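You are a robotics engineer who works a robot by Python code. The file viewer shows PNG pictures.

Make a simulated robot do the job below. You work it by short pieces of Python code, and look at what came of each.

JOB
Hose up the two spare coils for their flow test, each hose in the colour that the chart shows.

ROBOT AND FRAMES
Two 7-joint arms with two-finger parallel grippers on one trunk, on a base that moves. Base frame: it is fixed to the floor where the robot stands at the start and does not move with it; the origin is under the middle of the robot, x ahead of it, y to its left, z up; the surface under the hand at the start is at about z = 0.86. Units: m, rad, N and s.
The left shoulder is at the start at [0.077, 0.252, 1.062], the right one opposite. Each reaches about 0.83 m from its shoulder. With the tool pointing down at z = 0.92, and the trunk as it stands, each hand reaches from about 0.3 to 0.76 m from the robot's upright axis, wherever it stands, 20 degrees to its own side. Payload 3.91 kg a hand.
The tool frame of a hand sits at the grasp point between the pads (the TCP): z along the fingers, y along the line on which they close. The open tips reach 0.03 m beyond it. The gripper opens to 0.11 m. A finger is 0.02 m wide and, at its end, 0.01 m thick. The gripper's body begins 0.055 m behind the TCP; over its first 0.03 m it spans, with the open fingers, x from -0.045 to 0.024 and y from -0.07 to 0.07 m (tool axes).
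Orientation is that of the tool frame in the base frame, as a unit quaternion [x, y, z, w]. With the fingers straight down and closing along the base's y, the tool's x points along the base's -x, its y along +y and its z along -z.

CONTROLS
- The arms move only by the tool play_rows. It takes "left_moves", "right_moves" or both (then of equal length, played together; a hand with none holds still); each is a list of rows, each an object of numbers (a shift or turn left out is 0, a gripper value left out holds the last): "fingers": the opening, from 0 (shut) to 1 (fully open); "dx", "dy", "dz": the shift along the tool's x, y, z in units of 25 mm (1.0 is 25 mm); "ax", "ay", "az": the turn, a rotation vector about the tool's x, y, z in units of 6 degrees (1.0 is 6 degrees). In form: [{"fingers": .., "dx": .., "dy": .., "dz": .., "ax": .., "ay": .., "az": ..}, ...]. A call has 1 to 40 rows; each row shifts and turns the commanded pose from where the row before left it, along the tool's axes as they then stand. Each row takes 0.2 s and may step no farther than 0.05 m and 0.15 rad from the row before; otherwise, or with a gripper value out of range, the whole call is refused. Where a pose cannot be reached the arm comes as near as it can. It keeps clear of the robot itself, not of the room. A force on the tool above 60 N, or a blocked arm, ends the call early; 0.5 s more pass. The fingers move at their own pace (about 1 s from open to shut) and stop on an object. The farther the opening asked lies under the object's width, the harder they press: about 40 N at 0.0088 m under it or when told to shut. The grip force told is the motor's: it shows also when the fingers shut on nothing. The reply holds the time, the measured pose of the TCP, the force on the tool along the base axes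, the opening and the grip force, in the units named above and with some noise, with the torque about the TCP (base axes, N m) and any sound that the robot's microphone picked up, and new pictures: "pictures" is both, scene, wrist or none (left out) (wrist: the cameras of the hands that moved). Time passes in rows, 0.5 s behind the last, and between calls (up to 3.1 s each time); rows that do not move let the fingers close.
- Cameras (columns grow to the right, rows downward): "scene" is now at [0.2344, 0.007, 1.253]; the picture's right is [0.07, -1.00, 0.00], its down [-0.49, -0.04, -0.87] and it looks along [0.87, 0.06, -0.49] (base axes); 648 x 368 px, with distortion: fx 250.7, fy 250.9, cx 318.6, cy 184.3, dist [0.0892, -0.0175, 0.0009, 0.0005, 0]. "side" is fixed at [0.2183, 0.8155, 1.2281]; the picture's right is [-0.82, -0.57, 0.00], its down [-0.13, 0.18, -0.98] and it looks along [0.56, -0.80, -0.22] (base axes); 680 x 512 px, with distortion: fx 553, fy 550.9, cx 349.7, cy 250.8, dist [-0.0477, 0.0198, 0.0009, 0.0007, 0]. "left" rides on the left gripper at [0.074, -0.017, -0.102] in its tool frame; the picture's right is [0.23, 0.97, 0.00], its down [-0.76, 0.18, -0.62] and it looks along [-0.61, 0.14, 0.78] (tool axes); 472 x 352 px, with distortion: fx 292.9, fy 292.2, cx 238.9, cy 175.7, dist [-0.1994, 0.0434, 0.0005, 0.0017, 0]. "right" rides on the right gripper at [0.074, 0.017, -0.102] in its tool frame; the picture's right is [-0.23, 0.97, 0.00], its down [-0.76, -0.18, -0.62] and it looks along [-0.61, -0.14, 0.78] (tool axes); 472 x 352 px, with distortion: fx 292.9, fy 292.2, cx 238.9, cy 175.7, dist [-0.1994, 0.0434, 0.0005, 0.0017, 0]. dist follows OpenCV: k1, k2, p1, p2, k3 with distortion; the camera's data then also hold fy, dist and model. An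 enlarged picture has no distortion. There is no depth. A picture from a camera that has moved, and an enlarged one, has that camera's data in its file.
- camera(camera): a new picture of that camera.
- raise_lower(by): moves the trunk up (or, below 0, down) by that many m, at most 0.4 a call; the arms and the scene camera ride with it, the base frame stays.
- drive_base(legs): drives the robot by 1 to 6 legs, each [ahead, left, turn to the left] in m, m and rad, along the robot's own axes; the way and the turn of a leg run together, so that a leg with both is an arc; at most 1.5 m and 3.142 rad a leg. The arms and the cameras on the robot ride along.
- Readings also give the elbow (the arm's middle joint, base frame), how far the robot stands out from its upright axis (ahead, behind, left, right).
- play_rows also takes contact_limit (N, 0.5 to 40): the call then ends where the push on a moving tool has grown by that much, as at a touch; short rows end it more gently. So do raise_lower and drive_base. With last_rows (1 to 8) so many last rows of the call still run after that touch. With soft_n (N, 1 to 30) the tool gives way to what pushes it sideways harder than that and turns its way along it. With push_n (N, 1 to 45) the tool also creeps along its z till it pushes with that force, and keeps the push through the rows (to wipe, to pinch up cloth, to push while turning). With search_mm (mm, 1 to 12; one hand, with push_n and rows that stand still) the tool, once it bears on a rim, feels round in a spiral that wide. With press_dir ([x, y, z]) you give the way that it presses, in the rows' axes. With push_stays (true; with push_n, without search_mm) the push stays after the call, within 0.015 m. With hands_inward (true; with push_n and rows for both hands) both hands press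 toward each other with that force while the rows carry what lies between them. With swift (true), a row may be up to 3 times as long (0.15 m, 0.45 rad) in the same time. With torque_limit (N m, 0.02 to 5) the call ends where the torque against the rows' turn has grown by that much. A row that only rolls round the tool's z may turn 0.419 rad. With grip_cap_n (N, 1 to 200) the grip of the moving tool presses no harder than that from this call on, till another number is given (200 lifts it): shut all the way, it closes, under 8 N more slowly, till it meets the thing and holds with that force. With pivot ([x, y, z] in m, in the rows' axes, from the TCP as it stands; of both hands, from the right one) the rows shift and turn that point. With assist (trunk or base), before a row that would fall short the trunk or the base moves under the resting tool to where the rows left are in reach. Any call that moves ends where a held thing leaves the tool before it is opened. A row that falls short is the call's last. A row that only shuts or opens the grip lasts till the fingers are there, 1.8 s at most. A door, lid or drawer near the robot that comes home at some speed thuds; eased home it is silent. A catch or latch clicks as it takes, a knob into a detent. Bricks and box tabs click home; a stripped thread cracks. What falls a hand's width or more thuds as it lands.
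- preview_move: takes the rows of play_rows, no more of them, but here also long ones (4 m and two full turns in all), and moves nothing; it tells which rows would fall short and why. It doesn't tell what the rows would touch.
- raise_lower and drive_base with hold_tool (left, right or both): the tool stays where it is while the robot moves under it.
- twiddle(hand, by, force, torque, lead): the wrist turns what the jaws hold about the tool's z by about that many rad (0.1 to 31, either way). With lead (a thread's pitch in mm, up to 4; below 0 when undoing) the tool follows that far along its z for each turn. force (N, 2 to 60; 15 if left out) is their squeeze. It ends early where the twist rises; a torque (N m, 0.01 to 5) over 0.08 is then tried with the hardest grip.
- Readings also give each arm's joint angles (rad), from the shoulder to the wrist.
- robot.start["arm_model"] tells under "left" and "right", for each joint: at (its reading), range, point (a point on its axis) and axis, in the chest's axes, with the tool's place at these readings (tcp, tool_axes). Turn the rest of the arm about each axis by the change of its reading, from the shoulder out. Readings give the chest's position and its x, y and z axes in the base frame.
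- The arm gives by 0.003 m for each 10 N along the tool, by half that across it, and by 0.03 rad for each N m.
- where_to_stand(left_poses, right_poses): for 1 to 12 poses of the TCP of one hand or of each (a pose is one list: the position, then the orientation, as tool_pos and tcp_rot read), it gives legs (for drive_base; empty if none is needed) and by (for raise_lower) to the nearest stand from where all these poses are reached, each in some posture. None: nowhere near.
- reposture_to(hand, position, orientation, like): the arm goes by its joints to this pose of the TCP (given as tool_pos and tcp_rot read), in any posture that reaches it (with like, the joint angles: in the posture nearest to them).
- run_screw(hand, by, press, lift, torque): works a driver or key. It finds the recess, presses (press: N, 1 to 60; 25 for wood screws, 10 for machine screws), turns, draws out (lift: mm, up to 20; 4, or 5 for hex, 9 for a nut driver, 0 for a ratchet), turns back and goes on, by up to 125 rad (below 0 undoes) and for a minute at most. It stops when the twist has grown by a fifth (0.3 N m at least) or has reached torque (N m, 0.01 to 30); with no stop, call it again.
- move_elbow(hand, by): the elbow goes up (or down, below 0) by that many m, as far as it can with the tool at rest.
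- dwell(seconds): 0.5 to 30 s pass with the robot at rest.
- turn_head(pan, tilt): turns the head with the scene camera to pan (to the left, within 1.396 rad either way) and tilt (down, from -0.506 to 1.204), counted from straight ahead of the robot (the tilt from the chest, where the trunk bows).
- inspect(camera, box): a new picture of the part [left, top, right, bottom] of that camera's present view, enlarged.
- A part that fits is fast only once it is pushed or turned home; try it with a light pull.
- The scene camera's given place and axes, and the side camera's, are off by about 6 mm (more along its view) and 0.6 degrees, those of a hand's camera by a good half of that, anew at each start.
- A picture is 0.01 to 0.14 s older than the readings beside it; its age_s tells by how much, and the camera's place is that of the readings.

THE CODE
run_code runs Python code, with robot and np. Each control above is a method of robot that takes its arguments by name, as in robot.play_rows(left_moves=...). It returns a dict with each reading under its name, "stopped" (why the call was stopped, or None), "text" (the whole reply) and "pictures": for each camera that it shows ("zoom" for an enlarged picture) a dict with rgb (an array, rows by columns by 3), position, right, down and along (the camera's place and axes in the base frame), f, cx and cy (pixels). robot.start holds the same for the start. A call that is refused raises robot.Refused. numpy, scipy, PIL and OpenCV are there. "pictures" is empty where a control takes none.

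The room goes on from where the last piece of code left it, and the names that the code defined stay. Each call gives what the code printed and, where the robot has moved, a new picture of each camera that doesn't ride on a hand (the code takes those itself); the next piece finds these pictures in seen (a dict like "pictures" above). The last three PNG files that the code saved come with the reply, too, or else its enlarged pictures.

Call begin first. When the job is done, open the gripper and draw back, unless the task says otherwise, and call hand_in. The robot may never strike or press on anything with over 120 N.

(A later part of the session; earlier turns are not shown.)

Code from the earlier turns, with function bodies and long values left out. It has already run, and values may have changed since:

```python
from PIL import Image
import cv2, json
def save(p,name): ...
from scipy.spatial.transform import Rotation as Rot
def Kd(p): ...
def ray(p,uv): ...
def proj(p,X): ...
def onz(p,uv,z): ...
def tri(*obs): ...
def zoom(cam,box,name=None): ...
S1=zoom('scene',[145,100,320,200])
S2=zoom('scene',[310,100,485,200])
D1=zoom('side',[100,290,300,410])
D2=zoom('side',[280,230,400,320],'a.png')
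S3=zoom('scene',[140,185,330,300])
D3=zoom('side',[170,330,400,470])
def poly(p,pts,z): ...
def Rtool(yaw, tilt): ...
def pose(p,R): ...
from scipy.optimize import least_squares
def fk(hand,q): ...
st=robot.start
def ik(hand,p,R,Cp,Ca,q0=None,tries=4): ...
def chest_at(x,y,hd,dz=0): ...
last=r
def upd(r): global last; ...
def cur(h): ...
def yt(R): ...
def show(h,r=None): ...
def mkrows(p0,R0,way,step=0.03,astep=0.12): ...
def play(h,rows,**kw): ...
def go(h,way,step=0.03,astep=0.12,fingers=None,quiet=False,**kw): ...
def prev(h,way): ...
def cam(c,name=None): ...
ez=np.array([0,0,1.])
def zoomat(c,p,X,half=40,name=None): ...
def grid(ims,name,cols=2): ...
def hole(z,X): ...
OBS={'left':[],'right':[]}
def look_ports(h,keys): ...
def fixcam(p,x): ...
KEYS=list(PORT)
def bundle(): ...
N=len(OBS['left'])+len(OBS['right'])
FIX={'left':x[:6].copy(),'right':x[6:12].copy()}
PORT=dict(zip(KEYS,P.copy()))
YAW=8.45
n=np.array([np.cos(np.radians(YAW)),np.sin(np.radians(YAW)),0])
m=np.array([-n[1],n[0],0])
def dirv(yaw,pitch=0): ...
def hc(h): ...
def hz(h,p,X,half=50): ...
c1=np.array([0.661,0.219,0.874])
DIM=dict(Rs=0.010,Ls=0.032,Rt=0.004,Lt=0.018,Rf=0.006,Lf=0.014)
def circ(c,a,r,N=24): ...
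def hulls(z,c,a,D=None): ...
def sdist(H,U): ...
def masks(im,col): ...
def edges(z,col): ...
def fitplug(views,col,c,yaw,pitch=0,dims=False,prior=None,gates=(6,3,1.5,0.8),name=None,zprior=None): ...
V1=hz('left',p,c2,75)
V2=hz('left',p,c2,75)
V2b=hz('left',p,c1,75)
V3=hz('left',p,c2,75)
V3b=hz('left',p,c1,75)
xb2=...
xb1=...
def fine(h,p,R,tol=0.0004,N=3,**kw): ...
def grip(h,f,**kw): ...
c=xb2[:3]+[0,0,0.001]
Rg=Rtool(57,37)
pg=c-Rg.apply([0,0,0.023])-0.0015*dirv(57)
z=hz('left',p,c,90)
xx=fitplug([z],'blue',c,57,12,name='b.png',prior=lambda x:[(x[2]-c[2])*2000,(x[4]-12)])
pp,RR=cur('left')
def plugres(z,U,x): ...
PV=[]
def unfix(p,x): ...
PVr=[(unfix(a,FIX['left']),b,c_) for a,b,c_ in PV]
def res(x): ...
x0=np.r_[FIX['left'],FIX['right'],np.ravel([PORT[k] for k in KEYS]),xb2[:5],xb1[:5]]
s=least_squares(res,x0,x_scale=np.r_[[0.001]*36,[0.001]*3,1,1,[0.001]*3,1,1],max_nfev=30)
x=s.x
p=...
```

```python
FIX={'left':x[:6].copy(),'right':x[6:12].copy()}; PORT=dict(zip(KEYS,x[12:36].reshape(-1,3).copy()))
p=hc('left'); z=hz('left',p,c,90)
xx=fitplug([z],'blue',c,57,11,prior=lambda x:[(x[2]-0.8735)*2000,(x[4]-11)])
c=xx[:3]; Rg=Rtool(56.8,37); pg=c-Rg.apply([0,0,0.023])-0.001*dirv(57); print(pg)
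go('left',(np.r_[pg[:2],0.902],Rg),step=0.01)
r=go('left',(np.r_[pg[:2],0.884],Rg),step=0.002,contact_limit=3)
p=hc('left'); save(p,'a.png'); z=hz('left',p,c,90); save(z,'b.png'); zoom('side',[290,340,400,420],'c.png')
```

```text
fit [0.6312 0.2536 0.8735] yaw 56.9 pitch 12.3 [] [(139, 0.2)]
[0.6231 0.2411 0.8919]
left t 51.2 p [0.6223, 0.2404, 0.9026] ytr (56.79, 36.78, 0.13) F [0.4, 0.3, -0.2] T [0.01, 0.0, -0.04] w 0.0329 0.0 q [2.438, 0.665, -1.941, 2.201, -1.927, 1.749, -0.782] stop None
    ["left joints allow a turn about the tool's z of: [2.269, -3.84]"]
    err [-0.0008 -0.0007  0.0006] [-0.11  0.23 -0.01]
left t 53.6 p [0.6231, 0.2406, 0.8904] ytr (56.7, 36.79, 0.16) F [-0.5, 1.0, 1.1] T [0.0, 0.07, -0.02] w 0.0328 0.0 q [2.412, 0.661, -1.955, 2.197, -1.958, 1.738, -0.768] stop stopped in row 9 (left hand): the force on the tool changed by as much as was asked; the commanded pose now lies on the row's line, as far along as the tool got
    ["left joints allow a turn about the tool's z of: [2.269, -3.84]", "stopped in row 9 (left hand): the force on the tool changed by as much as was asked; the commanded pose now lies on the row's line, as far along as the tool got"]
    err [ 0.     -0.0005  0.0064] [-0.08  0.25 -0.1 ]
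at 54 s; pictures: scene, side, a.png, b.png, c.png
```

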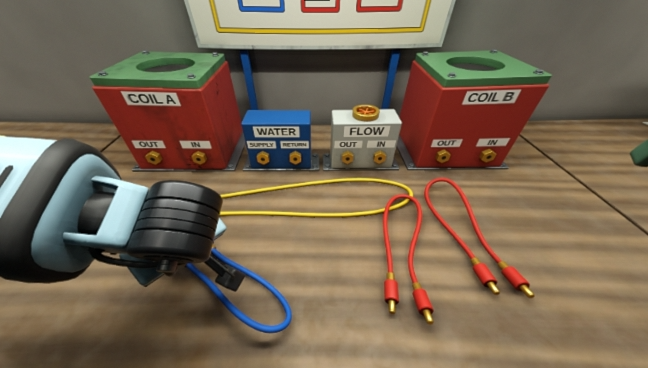

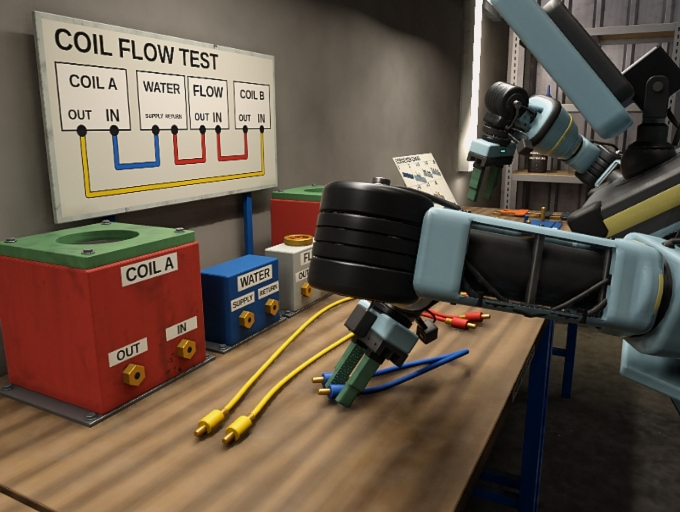

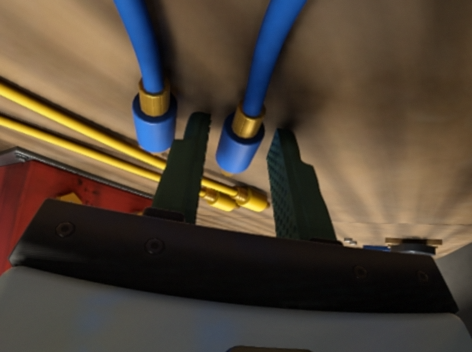

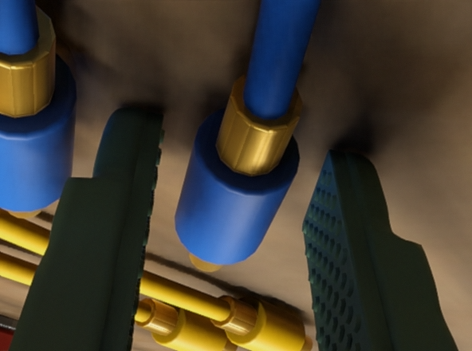

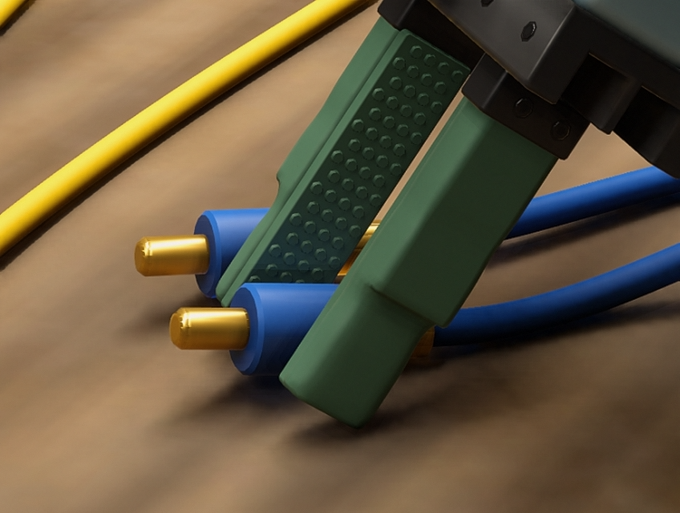

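```python
def rel(h,d,step=0.01,**kw):
    p,R=cur(h); return go(h,(p+np.array(d),R),step=step,**kw)
rel('left',[0,0,0.0015],quiet=True)
grip('left',0.0)
p0,R0=cur('left')
go('left',(p0+[0,0,0.04],Rtool(57,28)),step=0.01,astep=0.05)
p=hc('left'); save(p,'a.png')
def inhand(h,col,g0=(0,0,0.023),tilt0=27,extra=[],name='b.png',half=75):
    pp,RR=cur(h); c=pp+RR.apply(g0); yw,tl,_=yt(RR)
    p=hc(h); z=hz(h,p,c,half)
    yv=RR.apply([0,1,0])
    xx=fitplug([z]+extra,col,c,yw,tl-tilt0,name=name,prior=lambda x:[(x[:3]-pp)@yv*300,dirv(x[3],x[4])@yv*30],gates=(4,2.5,1.5,0.8))
    g=RR.inv().apply(xx[:3]-pp); a=RR.inv().apply(dirv(xx[3],xx[4]))
    print('in hand g',g,'axis',a,'tilt %.1f skew %.1f'%(np.degrees(np.arctan2(a[2],-a[0])),np.degrees(np.arcsin(a[1]))))
    return g,a
g,a=inhand('left','blue',tilt0=25)
zoom('side',[280,310,400,400],'c.png')
```

```text
left t 55.1 p [0.6224, 0.2412, 0.8927] ytr (56.65, 36.84, 0.02) F [0.1, -0.4, 0.3] T [0.01, -0.02, 0.03] w 0.0183 40.2 q [2.416, 0.661, -1.953, 2.197, -1.955, 1.74, -0.77] stop None
    ["left joints allow a turn about the tool's z of: [2.269, -3.84]"]
left t 56.5 p [0.6229, 0.2409, 0.9308] ytr (57.25, 28.04, 0.4) F [-0.1, 0.7, -0.6] T [0.07, 0.03, -0.01] w 0.0183 40.2 q [2.471, 0.737, -1.841, 2.157, -1.765, 1.714, -0.902] stop None
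    ["left joints allow a turn about the tool's z of: [2.094, -3.84]"]
    err [ 0.0005 -0.0003 -0.0019] [0.25 0.32 0.25]
fit [0.6305 0.2569 0.9089] yaw 56.8 pitch 10.9 [] [(98, 0.36)]
in hand g [-0.0052  0.0021  0.0276] axis [-0.9557 -0.0071  0.2944] tilt 17.1 skew -0.4
at 57 s; pictures: scene, side, a.png, b.png, c.png
```

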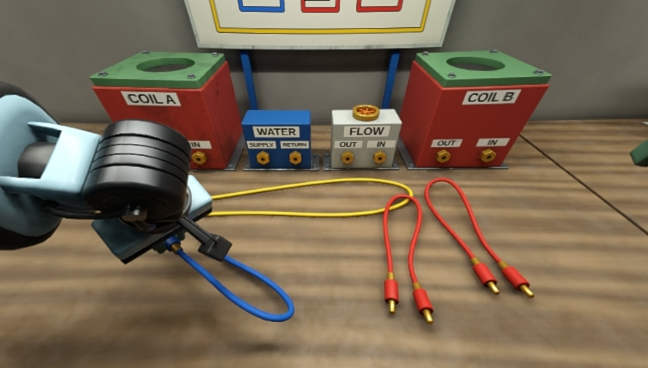

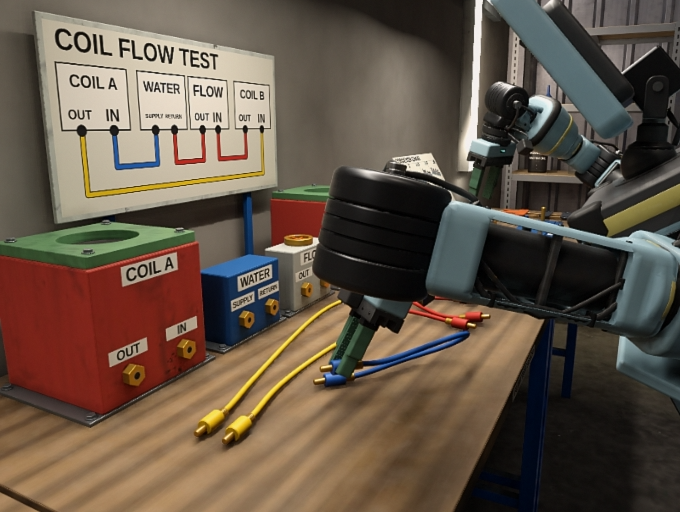

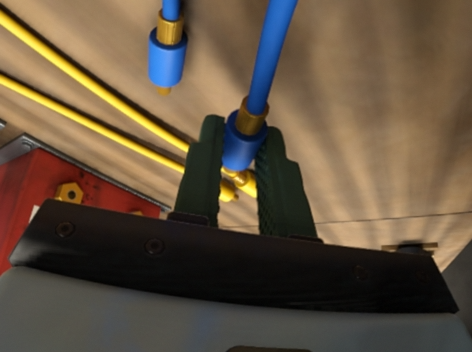

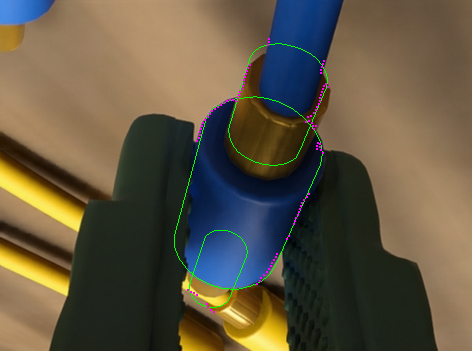

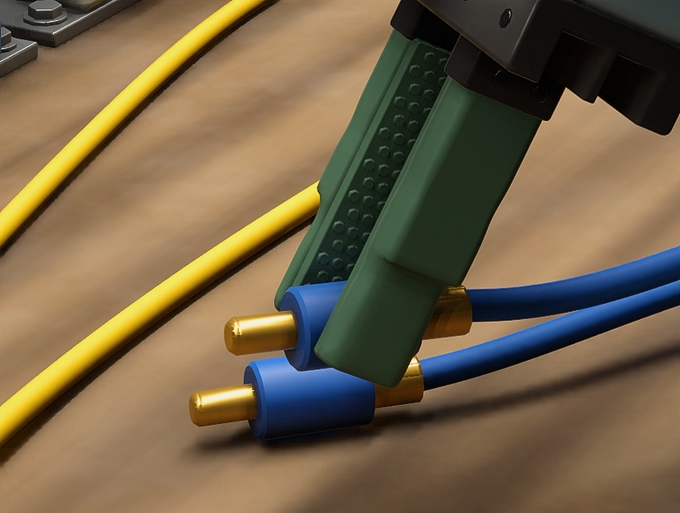

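```python
xb2=x[36:41].copy(); xb1=x[41:46].copy()
so=[(D1,'Aout',(128,342)),(D1,'Ain',(307,253)),(D1,'sup',(510,152)),(D1,'ret',(595,110)),(D2,'Fout',(167,342)),(D2,'Fin',(269,290)),(D2,'Bout',(441,205)),(D2,'Bin',(539,156))]
co=[(S1,'Aout',(160,308)),(S1,'Ain',(291,304)),(S1,'sup',(482,297)),(S1,'ret',(577,294)),(S2,'Fout',(136,288)),(S2,'Fin',(229,286)),(S2,'Bout',(407,278)),(S2,'Bin',(522,275))]
def calib(obs,extra):
    O=[(z,PORT[k],np.array(u,float)) for z,k,u in obs]+extra
    def f(x):
        o=[]
        for z,X,u in O:
            Oo,v=ray(fixcam(z,x),u); d=X-Oo; o+=list((d-v*(d@v))/0.0006)
        return np.r_[o,x[:3]/0.006,x[3:]/0.01]
    s=least_squares(f,np.zeros(6),x_scale=0.001); print(s.x,(np.linalg.norm(s.fun[:-6].reshape(-1,3),axis=1)*0.6).round(1)); return s.x
def tipof(x): return x[:3]+dirv(x[3],x[4])*(DIM['Ls']/2+DIM['Lt'])
FIX['side']=calib(so,[(D3,tipof(xb2),np.array((441,229.))),(D3,tipof(xb1),np.array((423,196.)))])
ps=cam('scene'); ex=[]
for k in KEYS:
    zz=zoomat('scene',ps,PORT[k],54); cc=hole(zz,PORT[k])
    if cc is not None: ex.append((zz,PORT[k],cc))
print(len(ex))
FIX['scene']=calib([],ex+[(S3,tipof(xb2),np.array((242,175.))),(S3,tipof(xb1),np.array((302,149.)))]+[(z_,PORT[k],np.array(u,float)) for z_,k,u in co])
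pp,RR=cur('left'); c=pp+RR.apply([0,0,0.023])
sd=hz('side',hc('side'),c,57)
xx=fitplug([sd],'blue',c,57,3,name='a.png',prior=lambda x:[(x[:3]-pp)@RR.apply([0,1,0])*3000,(x[3]-57)*2],gates=(4,2.5,1.5,0.8))
print(RR.inv().apply(xx[:3]-pp),RR.inv().apply(dirv(xx[3],xx[4])))
```

```text
[-0.0008  0.0028  0.0087  0.0079 -0.0022  0.0021] [0.4 0.1 0.4 0.6 0.4 0.9 0.5 0.7 0.3 0.8]
7
[-0.0034 -0.0083 -0.0042 -0.003   0.0021  0.0003] [1.2 0.6 1.  0.4 0.2 0.2 0.4 1.6 1.8 1.5 0.2 0.3 1.4 0.5 0.8 1.3 1.5]
fit [0.6283 0.2496 0.911 ] yaw 56.3 pitch 5.8 [] [(80, 0.34)]
[0.0003 0.     0.0223] [-0.9253 -0.0158  0.3788]
at 57 s; pictures: a.png
```

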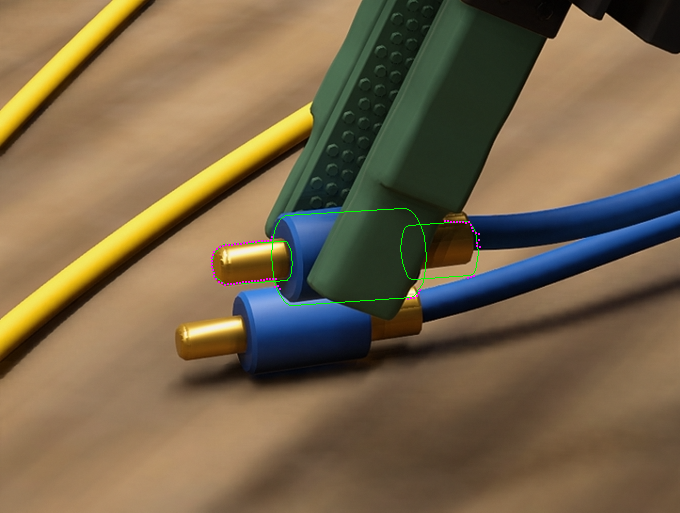

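```python
TIP=DIM['Ls']/2+DIM['Lt']
def tool_for(port,back,g,tilt,dm=0,dz=0,yaw=None):
    R=Rtool(YAW if yaw is None else yaw,tilt)
    c=PORT[port]-n*(back+TIP)+dm*m+dz*ez
    return c-R.apply(g),R
g=np.array([0,0,0.0225]); tilt=23.5
p0,R0=cur('left')
go('left',[(p0+[0,0,0.03],Rtool(50,26)),tool_for('Ain',0.10,g,tilt,dz=0.035),tool_for('Ain',0.07,g,tilt,dz=0.02)],step=0.015,astep=0.06)
p=hc('left'); save(p,'a.png')
```

```text
left t 60.8 p [0.7431, 0.3056, 0.9502] ytr (8.43, 23.83, -0.02) F [0.2, 0.0, -1.0] T [0.03, -0.03, -0.01] w 0.0183 39.8 q [2.4, 0.881, -1.775, 1.754, -1.728, 1.285, -2.224] stop None
    ["left joints allow a turn about the tool's z of: [0.698, -5.236]"]
    err [-0.0003 -0.0011  0.0011] [ 0.03 -0.33 -0.02]
at 61 s; pictures: scene, side, a.png
```

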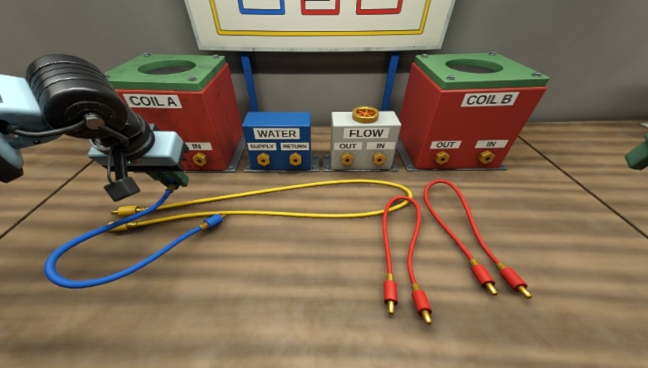

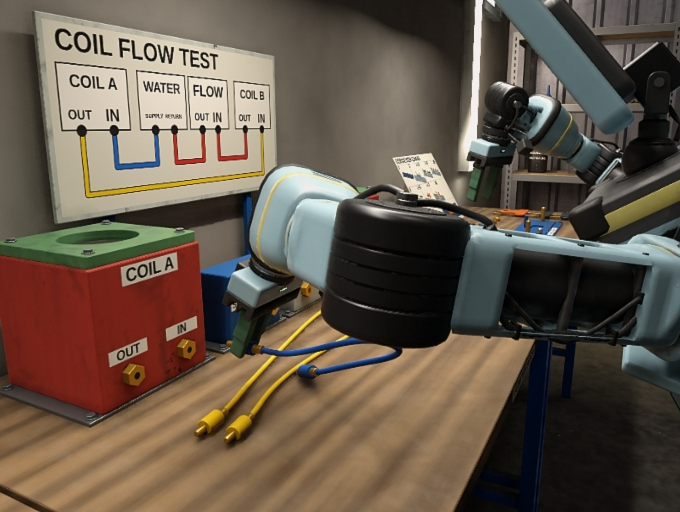

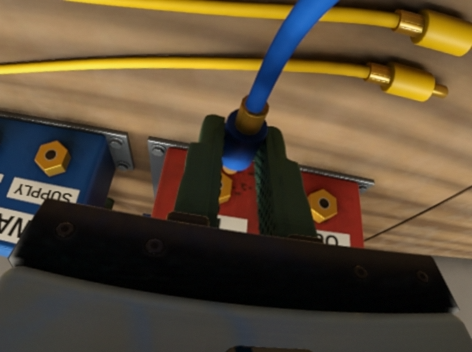

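```python
go('left',[tool_for('Ain',0.04,g,tilt),tool_for('Ain',0.015,g,tilt)],step=0.01)
fine('left',*tool_for('Ain',0.015,g,tilt))
def overlay(z,c,a,port=None):
    im=z['rgb'].copy()
    for H in hulls(z,c,a): cv2.polylines(im,[np.round(H).astype(np.int32)],True,(0,255,0),1)
    if port is not None: cv2.polylines(im,[np.round(proj(z,circ(port,n,0.0047))).astype(np.int32)],True,(255,0,255),1)
    return im
def axis_t(tilt): return np.array([-np.cos(np.radians(tilt)),0,np.sin(np.radians(tilt))])
pp,RR=cur('left'); c=pp+RR.apply(g); a=RR.apply(axis_t(tilt))
z=hz('left',hc('left'),c+0.02*a,50); sd=hz('side',hc('side'),c+0.02*a,57)
grid([z,overlay(z,c,a,PORT['Ain'])],'a.png'); Image.fromarray(overlay(sd,c,a,PORT['Ain'])).save('b.png')
```

```text
left t 62.7 p [0.799, 0.3146, 0.9285] ytr (8.33, 23.5, 0.03) F [-0.4, 0.2, -1.1] T [0.05, -0.05, -0.04] w 0.0183 40.0 q [2.328, 0.759, -1.749, 1.492, -1.709, 1.241, -2.36] stop None
    ["left joints allow a turn about the tool's z of: [0.524, -5.411]"]
    err [ 0.0012 -0.0002 -0.0006] [ 0.03  0.   -0.12]
left t 64.1 p [0.7967, 0.3154, 0.929] ytr (8.66, 23.38, -0.04) F [0.3, -0.5, -0.3] T [0.03, -0.04, -0.08] w 0.0183 40.1 q [2.332, 0.761, -1.749, 1.496, -1.712, 1.244, -2.349] stop None
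    ["left joints allow a turn about the tool's z of: [0.524, -5.411]"]
    err [-0.0011  0.0006 -0.0001] [-0.05  0.11  0.21]
at 64 s; pictures: scene, side, a.png, b.png
```

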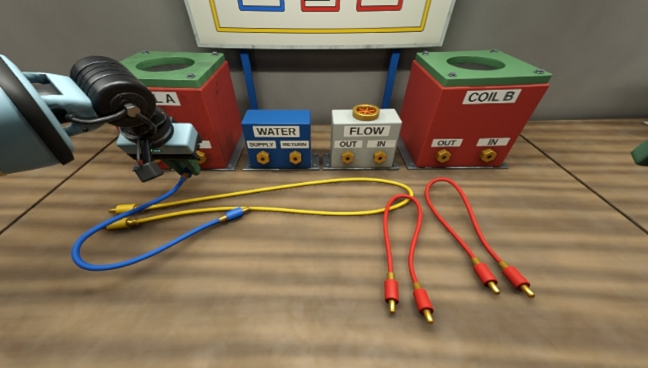

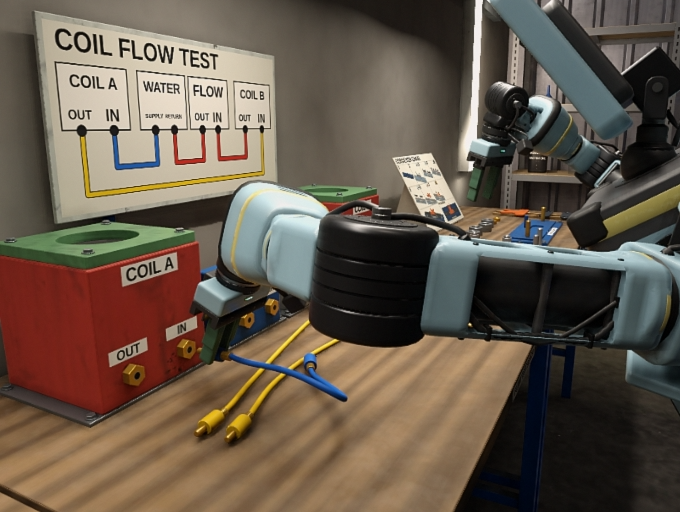

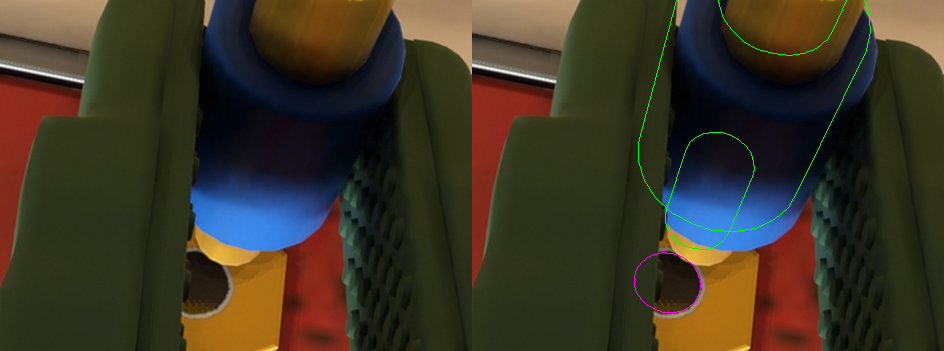

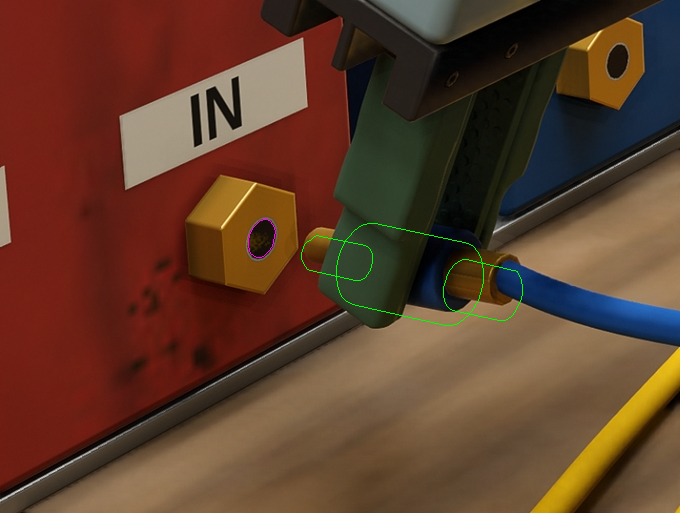

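```python
def contour(mk,step=2):
    cs=[c[:,0] for c in cv2.findContours(mk.astype(np.uint8),cv2.RETR_LIST,cv2.CHAIN_APPROX_NONE)[0] if len(c)>40]
    if not cs: return np.zeros((0,2),int)
    U=np.vstack(cs);H,W=mk.shape
    return U[(U[:,0]>4)&(U[:,0]<W-5)&(U[:,1]>4)&(U[:,1]<H-5)][::step]
def fitpts(items,c,yaw,pitch,prior=None):
    # items: (view, part index, points)
    def f(x):
        o=[]
        for z,i,U in items:
            o+=list(sdist(hulls(z,x[:3],dirv(x[3],x[4]))[i],np.array(U,float))*np.dot(x[:3]-z['position'],z['along'])/z['f']*1000)
        return np.r_[o,prior(x) if prior else []]
    s=least_squares(f,np.r_[c,yaw,pitch],loss='soft_l1',f_scale=0.3,x_scale=[.001,.001,.001,2,2]); print(s.x,s.fun.round(1)); return s.x
z2=hz('left',hc('left'),c,75); save(z2,'a.png'); save(sd,'b.png')
```

```text
at 64 s; pictures: a.png, b.png
```

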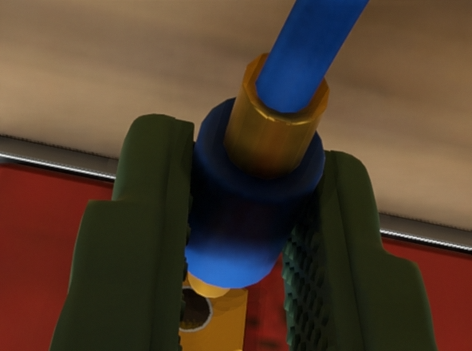

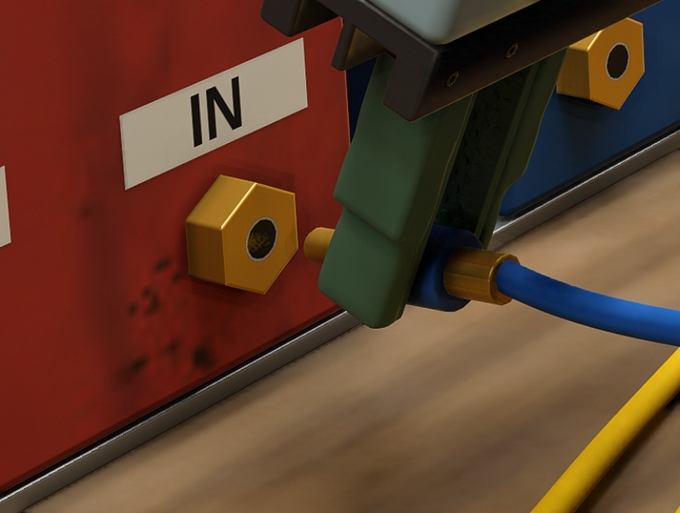

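```python
ih=[(z,0,[(205,232),(240,247),(272,250),(305,241),(365,152),(404,50)]),(z,1,[(197,240),(215,259),(235,265),(252,259)]),
    (z2,0,[(196,135),(207,113),(225,100),(325,150),(320,185),(275,265),(233,288)]),(z2,2,[(224,140),(236,100),(246,68),(329,90),(318,125),(300,166),(265,179),(235,168)])]
isd=[(sd,1,[(304,246),(312,230),(330,229),(318,263)]),(sd,2,[(470,248),(495,252),(470,298),(495,304),(444,275)]),(sd,0,[(445,311),(415,305),(460,227)])]
for items in (ih,ih+isd):
    xx=fitpts(items,c,YAW,0)
    t=tipof(xx)-PORT['Ain']; print('tip rel port',t@n,t@m,t[2],'g',RR.inv().apply(xx[:3]-pp))
grid([overlay(z2,xx[:3],dirv(*xx[3:]),PORT['Ain']),overlay(sd,xx[:3],dirv(*xx[3:]),PORT['Ain'])],'a.png')
```

```text
[ 0.8034  0.3169  0.9126  8.9025 -2.5776] [-0.2 -0.3 -0.2  0.   0.2 -0.2  0.2  0.1  0.2  0.1  0.2  0.1  0.   0.   0.3  0.  -0.2 -0.1 -0.1 -0.  -0.1 -0.1  0.3 -0.1  0.3]
tip rel port -0.018171571881050723 0.0015654650166044314 0.002664706001349715 g [0.0002 0.0005 0.0178]
[ 0.8042  0.3172  0.9119  8.6831 -1.9361] [-0.2 -0.2 -0.1  0.1  0.3 -0.2  0.1 -0.   0.1  0.1  0.3  0.1  0.1  0.1  0.4  0.1 -0.1  0.1 -0.   0.1 -0.1  0.   0.4  0.1  0.5 -0.4  0.  -0.  -0.
 -0.5 -0.4 -0.2  0.1  0.1 -0.1 -0.1  0.1]
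tip rel port -0.017291260966379195 0.0015747498298786069 0.0023575583908601594 g [-0.0003  0.0006  0.0187]
at 64 s; pictures: a.png
```

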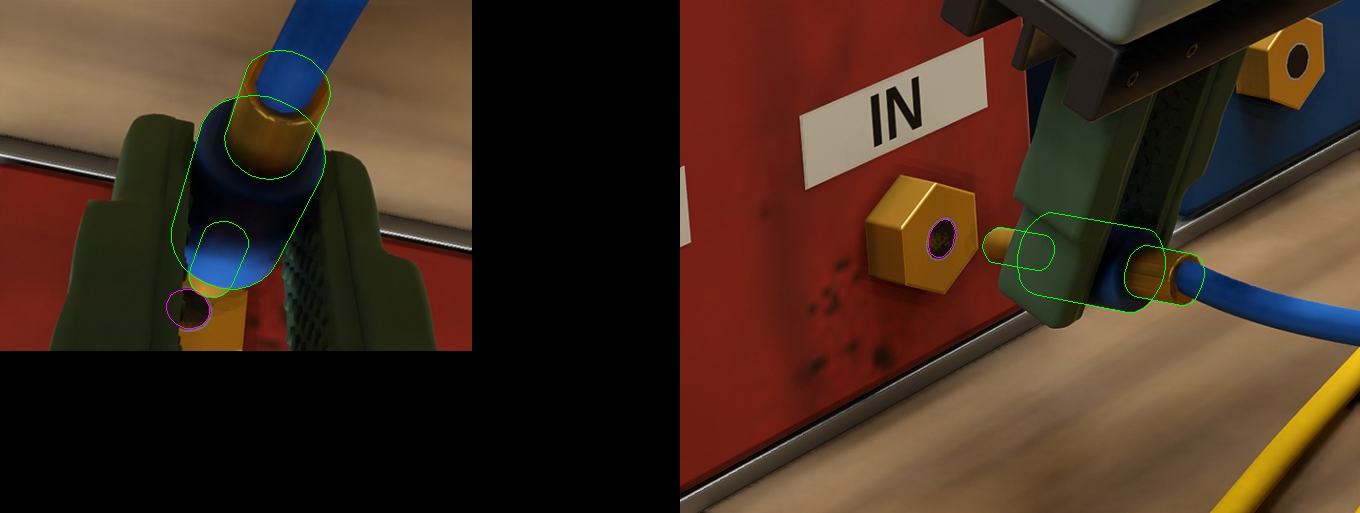

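```python
g=np.array([-0.0002,0.0006,0.0185]); tilt=25.4
def tipnow(h,port):
    pp,RR=cur(h); t=pp+RR.apply(g+TIP*axis_t(tilt))-PORT[port]; o=np.array([t@n,t@m,t[2]]); print('   tip (n,m,z) mm',(o*1000).round(1)); return o
def views(h,port,side=True):
    pp,RR=cur(h); c=pp+RR.apply(g); a=RR.apply(axis_t(tilt))
    z=hz(h,hc(h),c+0.008*a,70); ims=[z,overlay(z,c,a,PORT[port])]; grid(ims,'a.png')
    sd=None
    if side:
        sd=hz('side',hc('side'),c+0.015*a,57); Image.fromarray(overlay(sd,c,a,PORT[port])).save('b.png')
    return z,sd
go('left',tool_for('Ain',0.010,g,tilt),step=0.004); tipnow('left','Ain')
go('left',tool_for('Ain',0.003,g,tilt),step=0.002); tipnow('left','Ain')
upd(robot.dwell(seconds=0.5)); tipnow('left','Ain')
z,sd=views('left','Ain')
```

```text
left t 65.0 p [0.8063, 0.3166, 0.927] ytr (8.1, 25.59, -0.07) F [-0.5, -0.5, -0.6] T [0.0, -0.03, -0.02] w 0.0183 40.5 q [2.318, 0.759, -1.749, 1.491, -1.744, 1.206, -2.349] stop None
    ["left joints allow a turn about the tool's z of: [0.524, -5.411]"]
    err [0.0026 0.0016 0.0019] [-0.05 -0.2  -0.35]
   tip (n,m,z) mm [-7.1  0.9  2. ]
left t 65.9 p [0.8099, 0.3152, 0.9236] ytr (8.59, 25.49, 0.06) F [-0.8, -0.8, -0.9] T [0.0, -0.02, -0.02] w 0.0184 40.1 q [2.311, 0.744, -1.751, 1.473, -1.749, 1.203, -2.344] stop None
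    ["left joints allow a turn about the tool's z of: [0.524, -5.411]"]
    err [-0.0007 -0.0009 -0.0015] [ 0.07 -0.08  0.14]
   tip (n,m,z) mm [-3.8 -0.6 -1.5]
   tip (n,m,z) mm [-4.2 -1.2 -1.5]
at 66 s; pictures: scene, side, a.png, b.png
```

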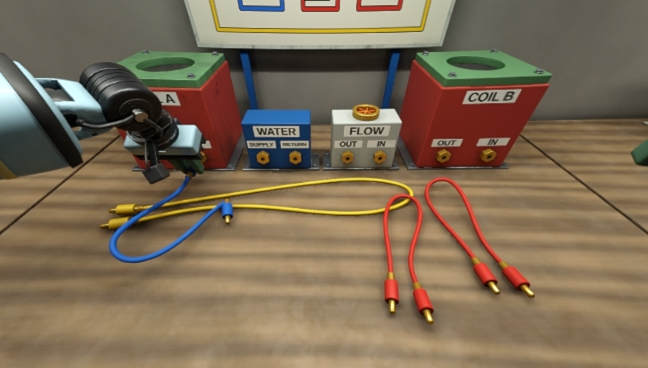

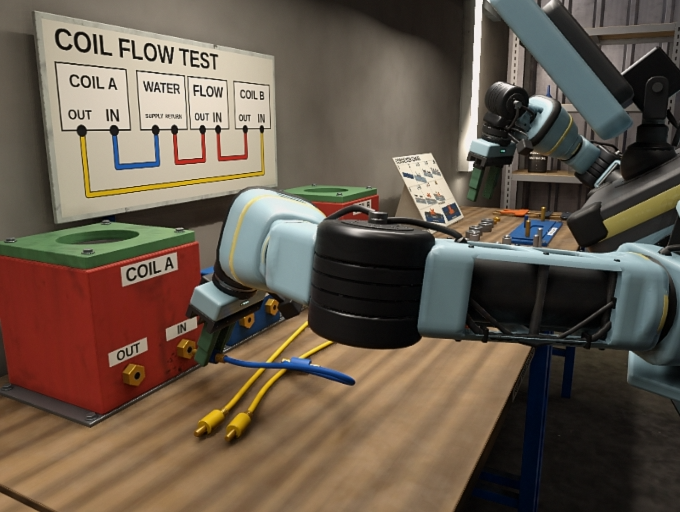

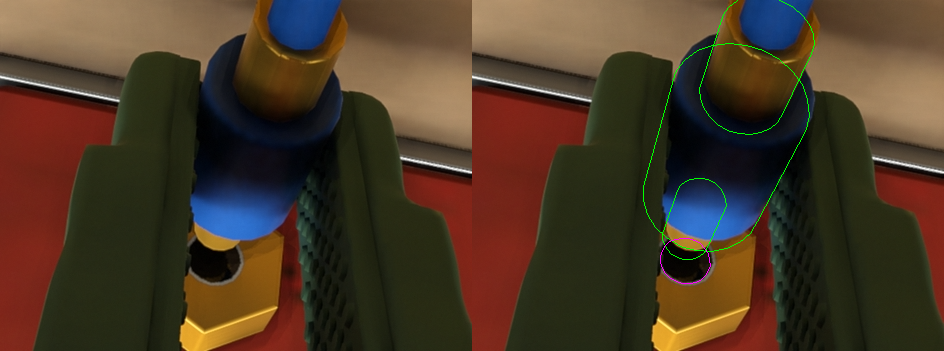

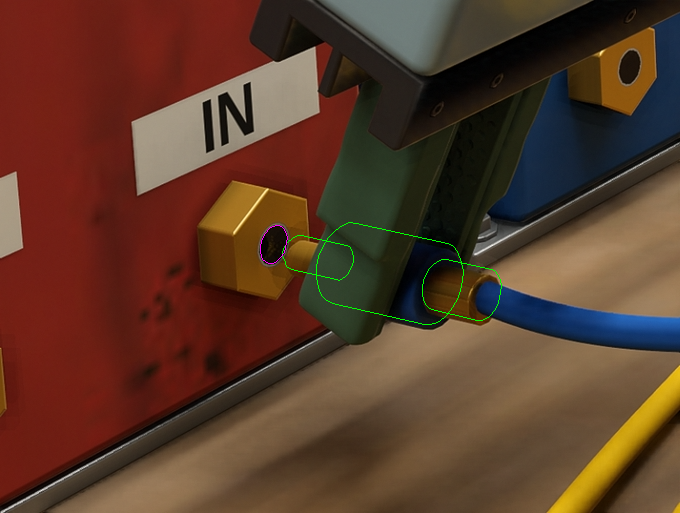

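```python
def tool_from_cam(h,p):
    # raw (unfixed) camera -> rough tool pose
    B=np.array([p['right'],p['down'],p['along']]).T
    return np.array(p['position']),B
for i in range(4):
    r=upd(robot.dwell(seconds=0.5)); p=cam('left'); pp,RR=cur('left')
    print(r['left_tool_pos'],r['left_tcp_rot'],r['left_joint angles'],r['chest position'],p['position'],RR.inv().apply(p['position']-pp),RR.inv().apply(p['along']))
p=robot.start['pictures']['left']; RR=Rot.from_quat(st['left_tcp_rot']); print(RR.inv().apply(p['position']-st['left_tool_pos']),RR.inv().apply(p['along']))
r=upd(robot.play_rows(left_moves=[{}],pictures='wrist')); p=r['pictures']['left'];pp,RR=cur('left')
print(r['left_tool_pos'],p['position'],RR.inv().apply(p['position']-pp),RR.inv().apply(p['along']))
print(r['text'])
```

```text
[0.8097, 0.3146, 0.9237] [-0.073, 0.973, 0.017, 0.22] [2.313, 0.744, -1.749, 1.471, -1.749, 1.204, -2.344] [0.2388, -0.0422, 1.0742] [0.7029 0.2823 0.9841] [ 0.0737 -0.0159 -0.1021] [-0.6062  0.1415  0.7826]
[0.8097, 0.3146, 0.9237] [-0.073, 0.973, 0.017, 0.22] [2.313, 0.744, -1.749, 1.471, -1.749, 1.204, -2.344] [0.2388, -0.0423, 1.0742] [0.7029 0.2823 0.9841] [ 0.0737 -0.0159 -0.1021] [-0.6062  0.1415  0.7826]
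[0.8097, 0.3146, 0.9237] [-0.073, 0.973, 0.017, 0.22] [2.313, 0.744, -1.749, 1.471, -1.749, 1.204, -2.344] [0.2388, -0.0423, 1.0742] [0.7029 0.2823 0.9841] [ 0.0737 -0.0159 -0.1021] [-0.6062  0.1415  0.7826]
[0.8097, 0.3146, 0.9237] [-0.073, 0.973, 0.017, 0.22] [2.313, 0.744, -1.749, 1.471, -1.749, 1.204, -2.344] [0.2388, -0.0423, 1.0742] [0.7029 0.2823 0.9841] [ 0.0737 -0.0159 -0.1021] [-0.6062  0.1416  0.7826]
[ 0.0741 -0.0168 -0.1026] [-0.6067  0.1413  0.7823]
[0.8097, 0.3146, 0.9237] [0.7029 0.2823 0.9841] [ 0.0737 -0.0159 -0.1021] [-0.6062  0.1416  0.7826]
time_s: 68.8
left_tool_pos: [0.8097, 0.3146, 0.9237]
left_tcp_rot: [-0.073, 0.973, 0.017, 0.22]
left_wrist_force: [-0.7, 0.1, -0.5]
left_mean force: [-0.27, -0.33, -0.02]
left_wrist_torque: [0.0, -0.05, -0.01]
left_gripper_width: 0.0184
left_gripper_force: 40.0
left_joint angles: [2.313, 0.744, -1.749, 1.471, -1.749, 1.204, -2.344]
left_elbow: [0.4525, 0.4468, 1.1039]
right_tool_pos: [0.6807, -0.3583, 1.0998]
right_tcp_rot: [0.097, 0.987, -0.017, 0.129]
right_wrist_force: [0.8, -0.6, 1.1]
right_mean force: [0.27, 0.45, -0.21]
right_wrist_torque: [-0.01, 0.01, -0.01]
right_gripper_width: 0.0501
right_gripper_force: 0.0
right_joint angles: [2.525, 1.157, -1.333, 1.937, -1.443, 1.96, -2.032]
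right_elbow: [0.4727, -0.5622, 1.131]
left joints allow a turn about the tool's z of: [0.524, -5.411]
trunk travel left (down, up): [-0.324, 0.19]
robot x, y, heading: [0.1839, -0.0503, 0.13]
stands out: [0.694, 0.311, 0.529, 0.617]
chest position: [0.2388, -0.0423, 1.0742]
chest axes: [[0.8386, 0.1116, -0.5332], [-0.1319, 0.9913, 0.0], [0.5285, 0.0703, 0.846]]
head pan, tilt: [0.002, 0.702]
at 69 s; pictures: scene, side
```

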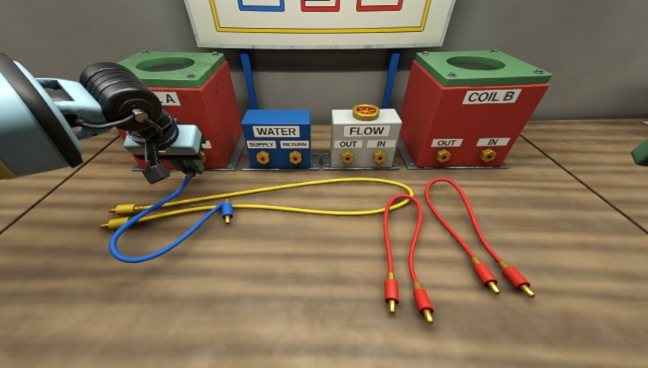

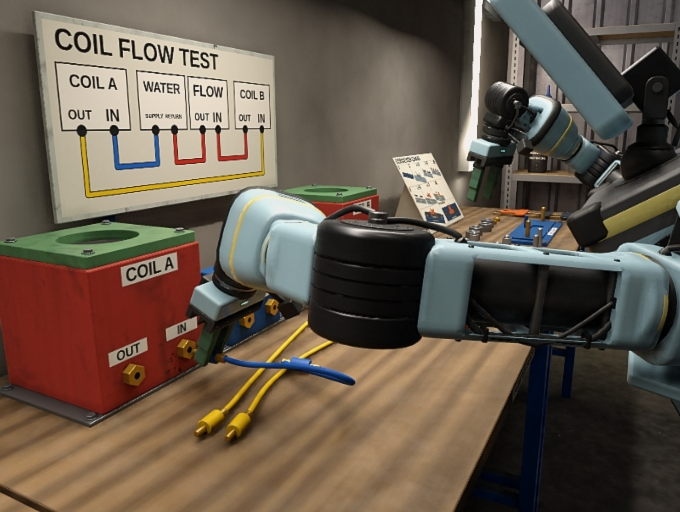

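```python
def orth(B): U,_,Vt=np.linalg.svd(B); return U@Vt
BT={'right':orth(np.array([[-0.2276,0.9737,0],[-0.7622,-0.1781,-0.6224],[-0.6061,-0.1417,0.7827]]).T),'left':orth(np.array([[0.2276,0.9737,0],[-0.7622,0.1781,-0.6224],[-0.6061,0.1417,0.7827]]).T)}
OT={'right':np.array([0.074,0.017,-0.1022]),'left':np.array([0.074,-0.017,-0.1022])}
def tool_of(h,p):
    R=Rot.from_matrix(orth(np.array([p['right'],p['down'],p['along']]).T)@BT[h].T)
    return np.array(p['position'])-R.apply(OT[h]),R
def cur(h): return tool_of(h,cam(h))
p_,R_=tool_of('left',unfix(z2,FIX['left']))
g=R_.inv().apply(xx[:3]-p_); a=R_.inv().apply(dirv(*xx[3:])); tilt=np.degrees(np.arctan2(a[2],-a[0])); print(g,a,tilt)
tipnow('left','Ain')
for i in range(3):
    go('left',tool_for('Ain',0.003,g,tilt),step=0.002,quiet=True); o=tipnow('left','Ain'); print(yt(cur('left')[1]))
    if np.linalg.norm(o[1:])<0.0003: break
z,sd=views('left','Ain')
```

```text
[ 0.0019 -0.      0.0192] [-0.9019  0.0017  0.4319] 25.586696985946823
   tip (n,m,z) mm [-5.3 -0.8 -3. ]
   tip (n,m,z) mm [-3.  -1.4  0.1]
(8.66, 25.53, 0.01)
   tip (n,m,z) mm [-2.5  0.1 -1. ]
(8.06, 25.65, -0.01)
   tip (n,m,z) mm [-3.9 -0.6  1.3]
(8.5, 25.57, 0.1)
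at 71 s; pictures: scene, side, a.png, b.png
```

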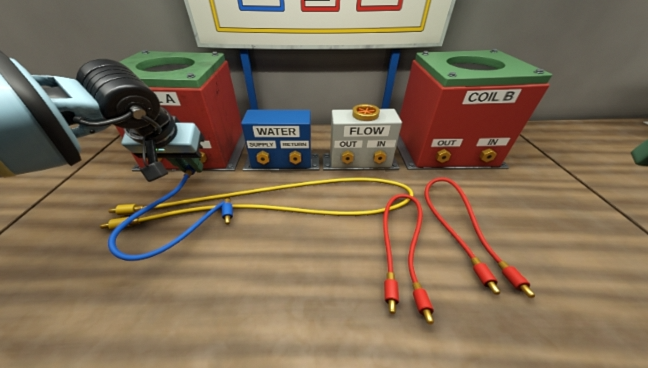

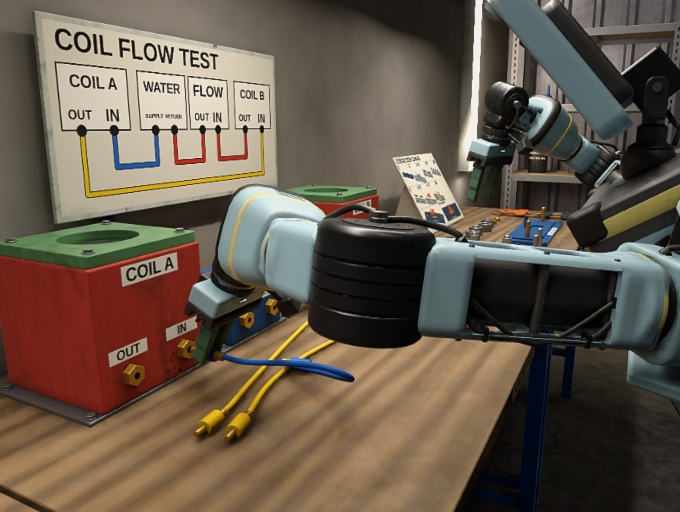

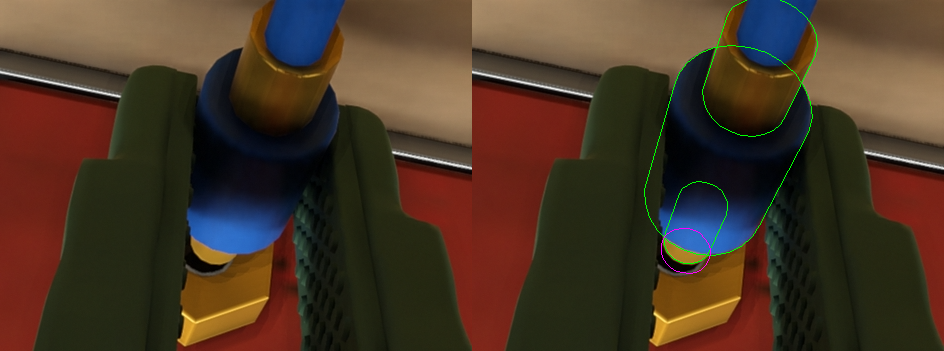

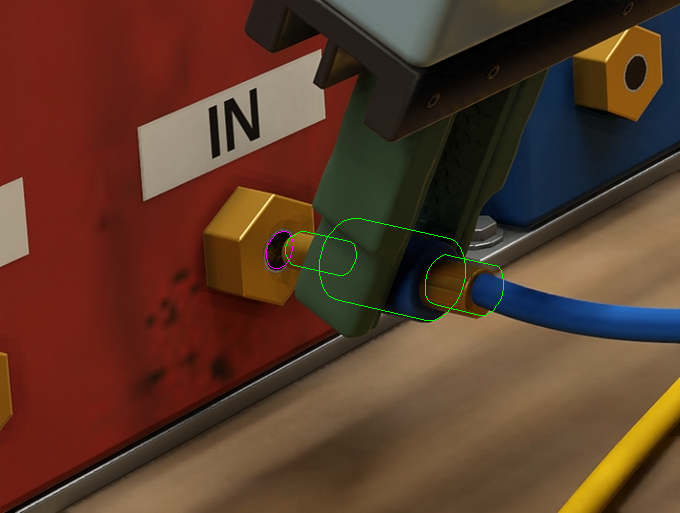

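```python
def shift(h,d,step=0.002,**kw):
    p,R=cur(h); return go(h,(p+np.array(d),R),step=step,quiet=True,**kw)
def force(h,r=None):
    r=r or last; F=np.array(r.get(h+'_mean force',r[h+'_wrist_force'])); print('   F (n,m,z)',np.round([F@n,F@m,F[2]],1),'T',r[h+'_wrist_torque'],'w',r[h+'_gripper_width'],'stop',r['stopped'],[l for l in r['text'].split('\n') if 'sound' in l or 'click' in l or 'heard' in l])
shift('left',0.0004*m-0.0008*ez+0.001*n); tipnow('left','Ain')
r=shift('left',0.012*n,step=0.001,contact_limit=8); show('left'); force('left'); tipnow('left','Ain')
z,sd=views('left','Ain')
```

```text
tip (n,m,z) mm [-2.1  0.9  0.4]
left t 74.0 p [0.8222, 0.3163, 0.9267] ytr (8.21, 25.0, -0.06) F [-5.1, -3.9, -1.8] T [-0.08, 0.14, -0.14] w 0.0184 40.1 q [2.304, 0.714, -1.737, 1.396, -1.724, 1.204, -2.402] stop None
    ["left joints allow a turn about the tool's z of: [0.524, -5.411]"]
   F (n,m,z) [-5.6 -3.1 -1.8] T [-0.08, 0.14, -0.14] w 0.0184 stop None []
   tip (n,m,z) mm [ 7.4 -0.3  0.2]
at 74 s; pictures: scene, side, a.png, b.png
```

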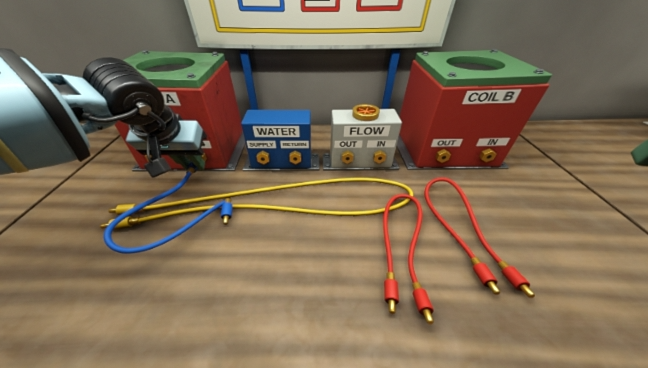

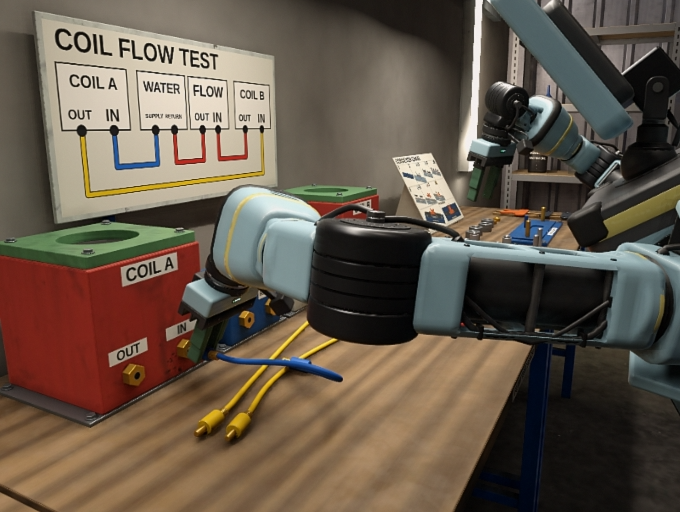

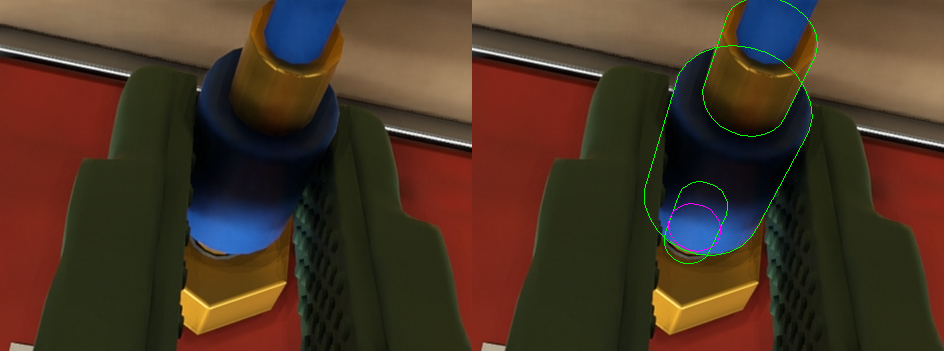

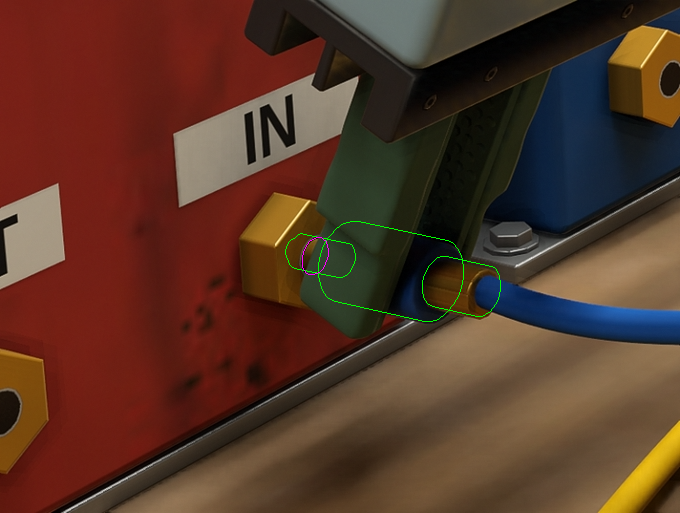

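```python
def extra(r): 
    known=('time_s','left','right','trunk','robot x','stands out','chest','head pan')
    return [l for l in r['text'].split('\n') if not l.startswith(known)]
def push(h,port,d,lim=25):
    p,R=cur(h); rows=mkrows(p,R,[(p+d,R)],step=0.001)+[{},{}]
    r=play(h,rows,contact_limit=lim); force(h); o=tipnow(h,port); print('  ',extra(r)); return o
push('left','Ain',0.003*n-0.0007*m-0.0003*ez)
push('left','Ain',0.003*n)
push('left','Ain',0.003*n)
```

```text
F (n,m,z) [-4.6 -1.7 -1. ] T [-0.05, 0.06, -0.08] w 0.0184 stop None []
   tip (n,m,z) mm [10.2 -1.  -1.1]
   []
   F (n,m,z) [-9.2 -1.8 -1.9] T [-0.08, 0.21, -0.1] w 0.0184 stop None []
   tip (n,m,z) mm [12.5 -1.1 -0.1]
   []
   F (n,m,z) [-14.4  -1.1  -2.5] T [-0.05, 0.33, -0.08] w 0.0184 stop None []
   tip (n,m,z) mm [13.5 -0.8 -0.8]
   []
at 78 s; pictures: scene, side
```

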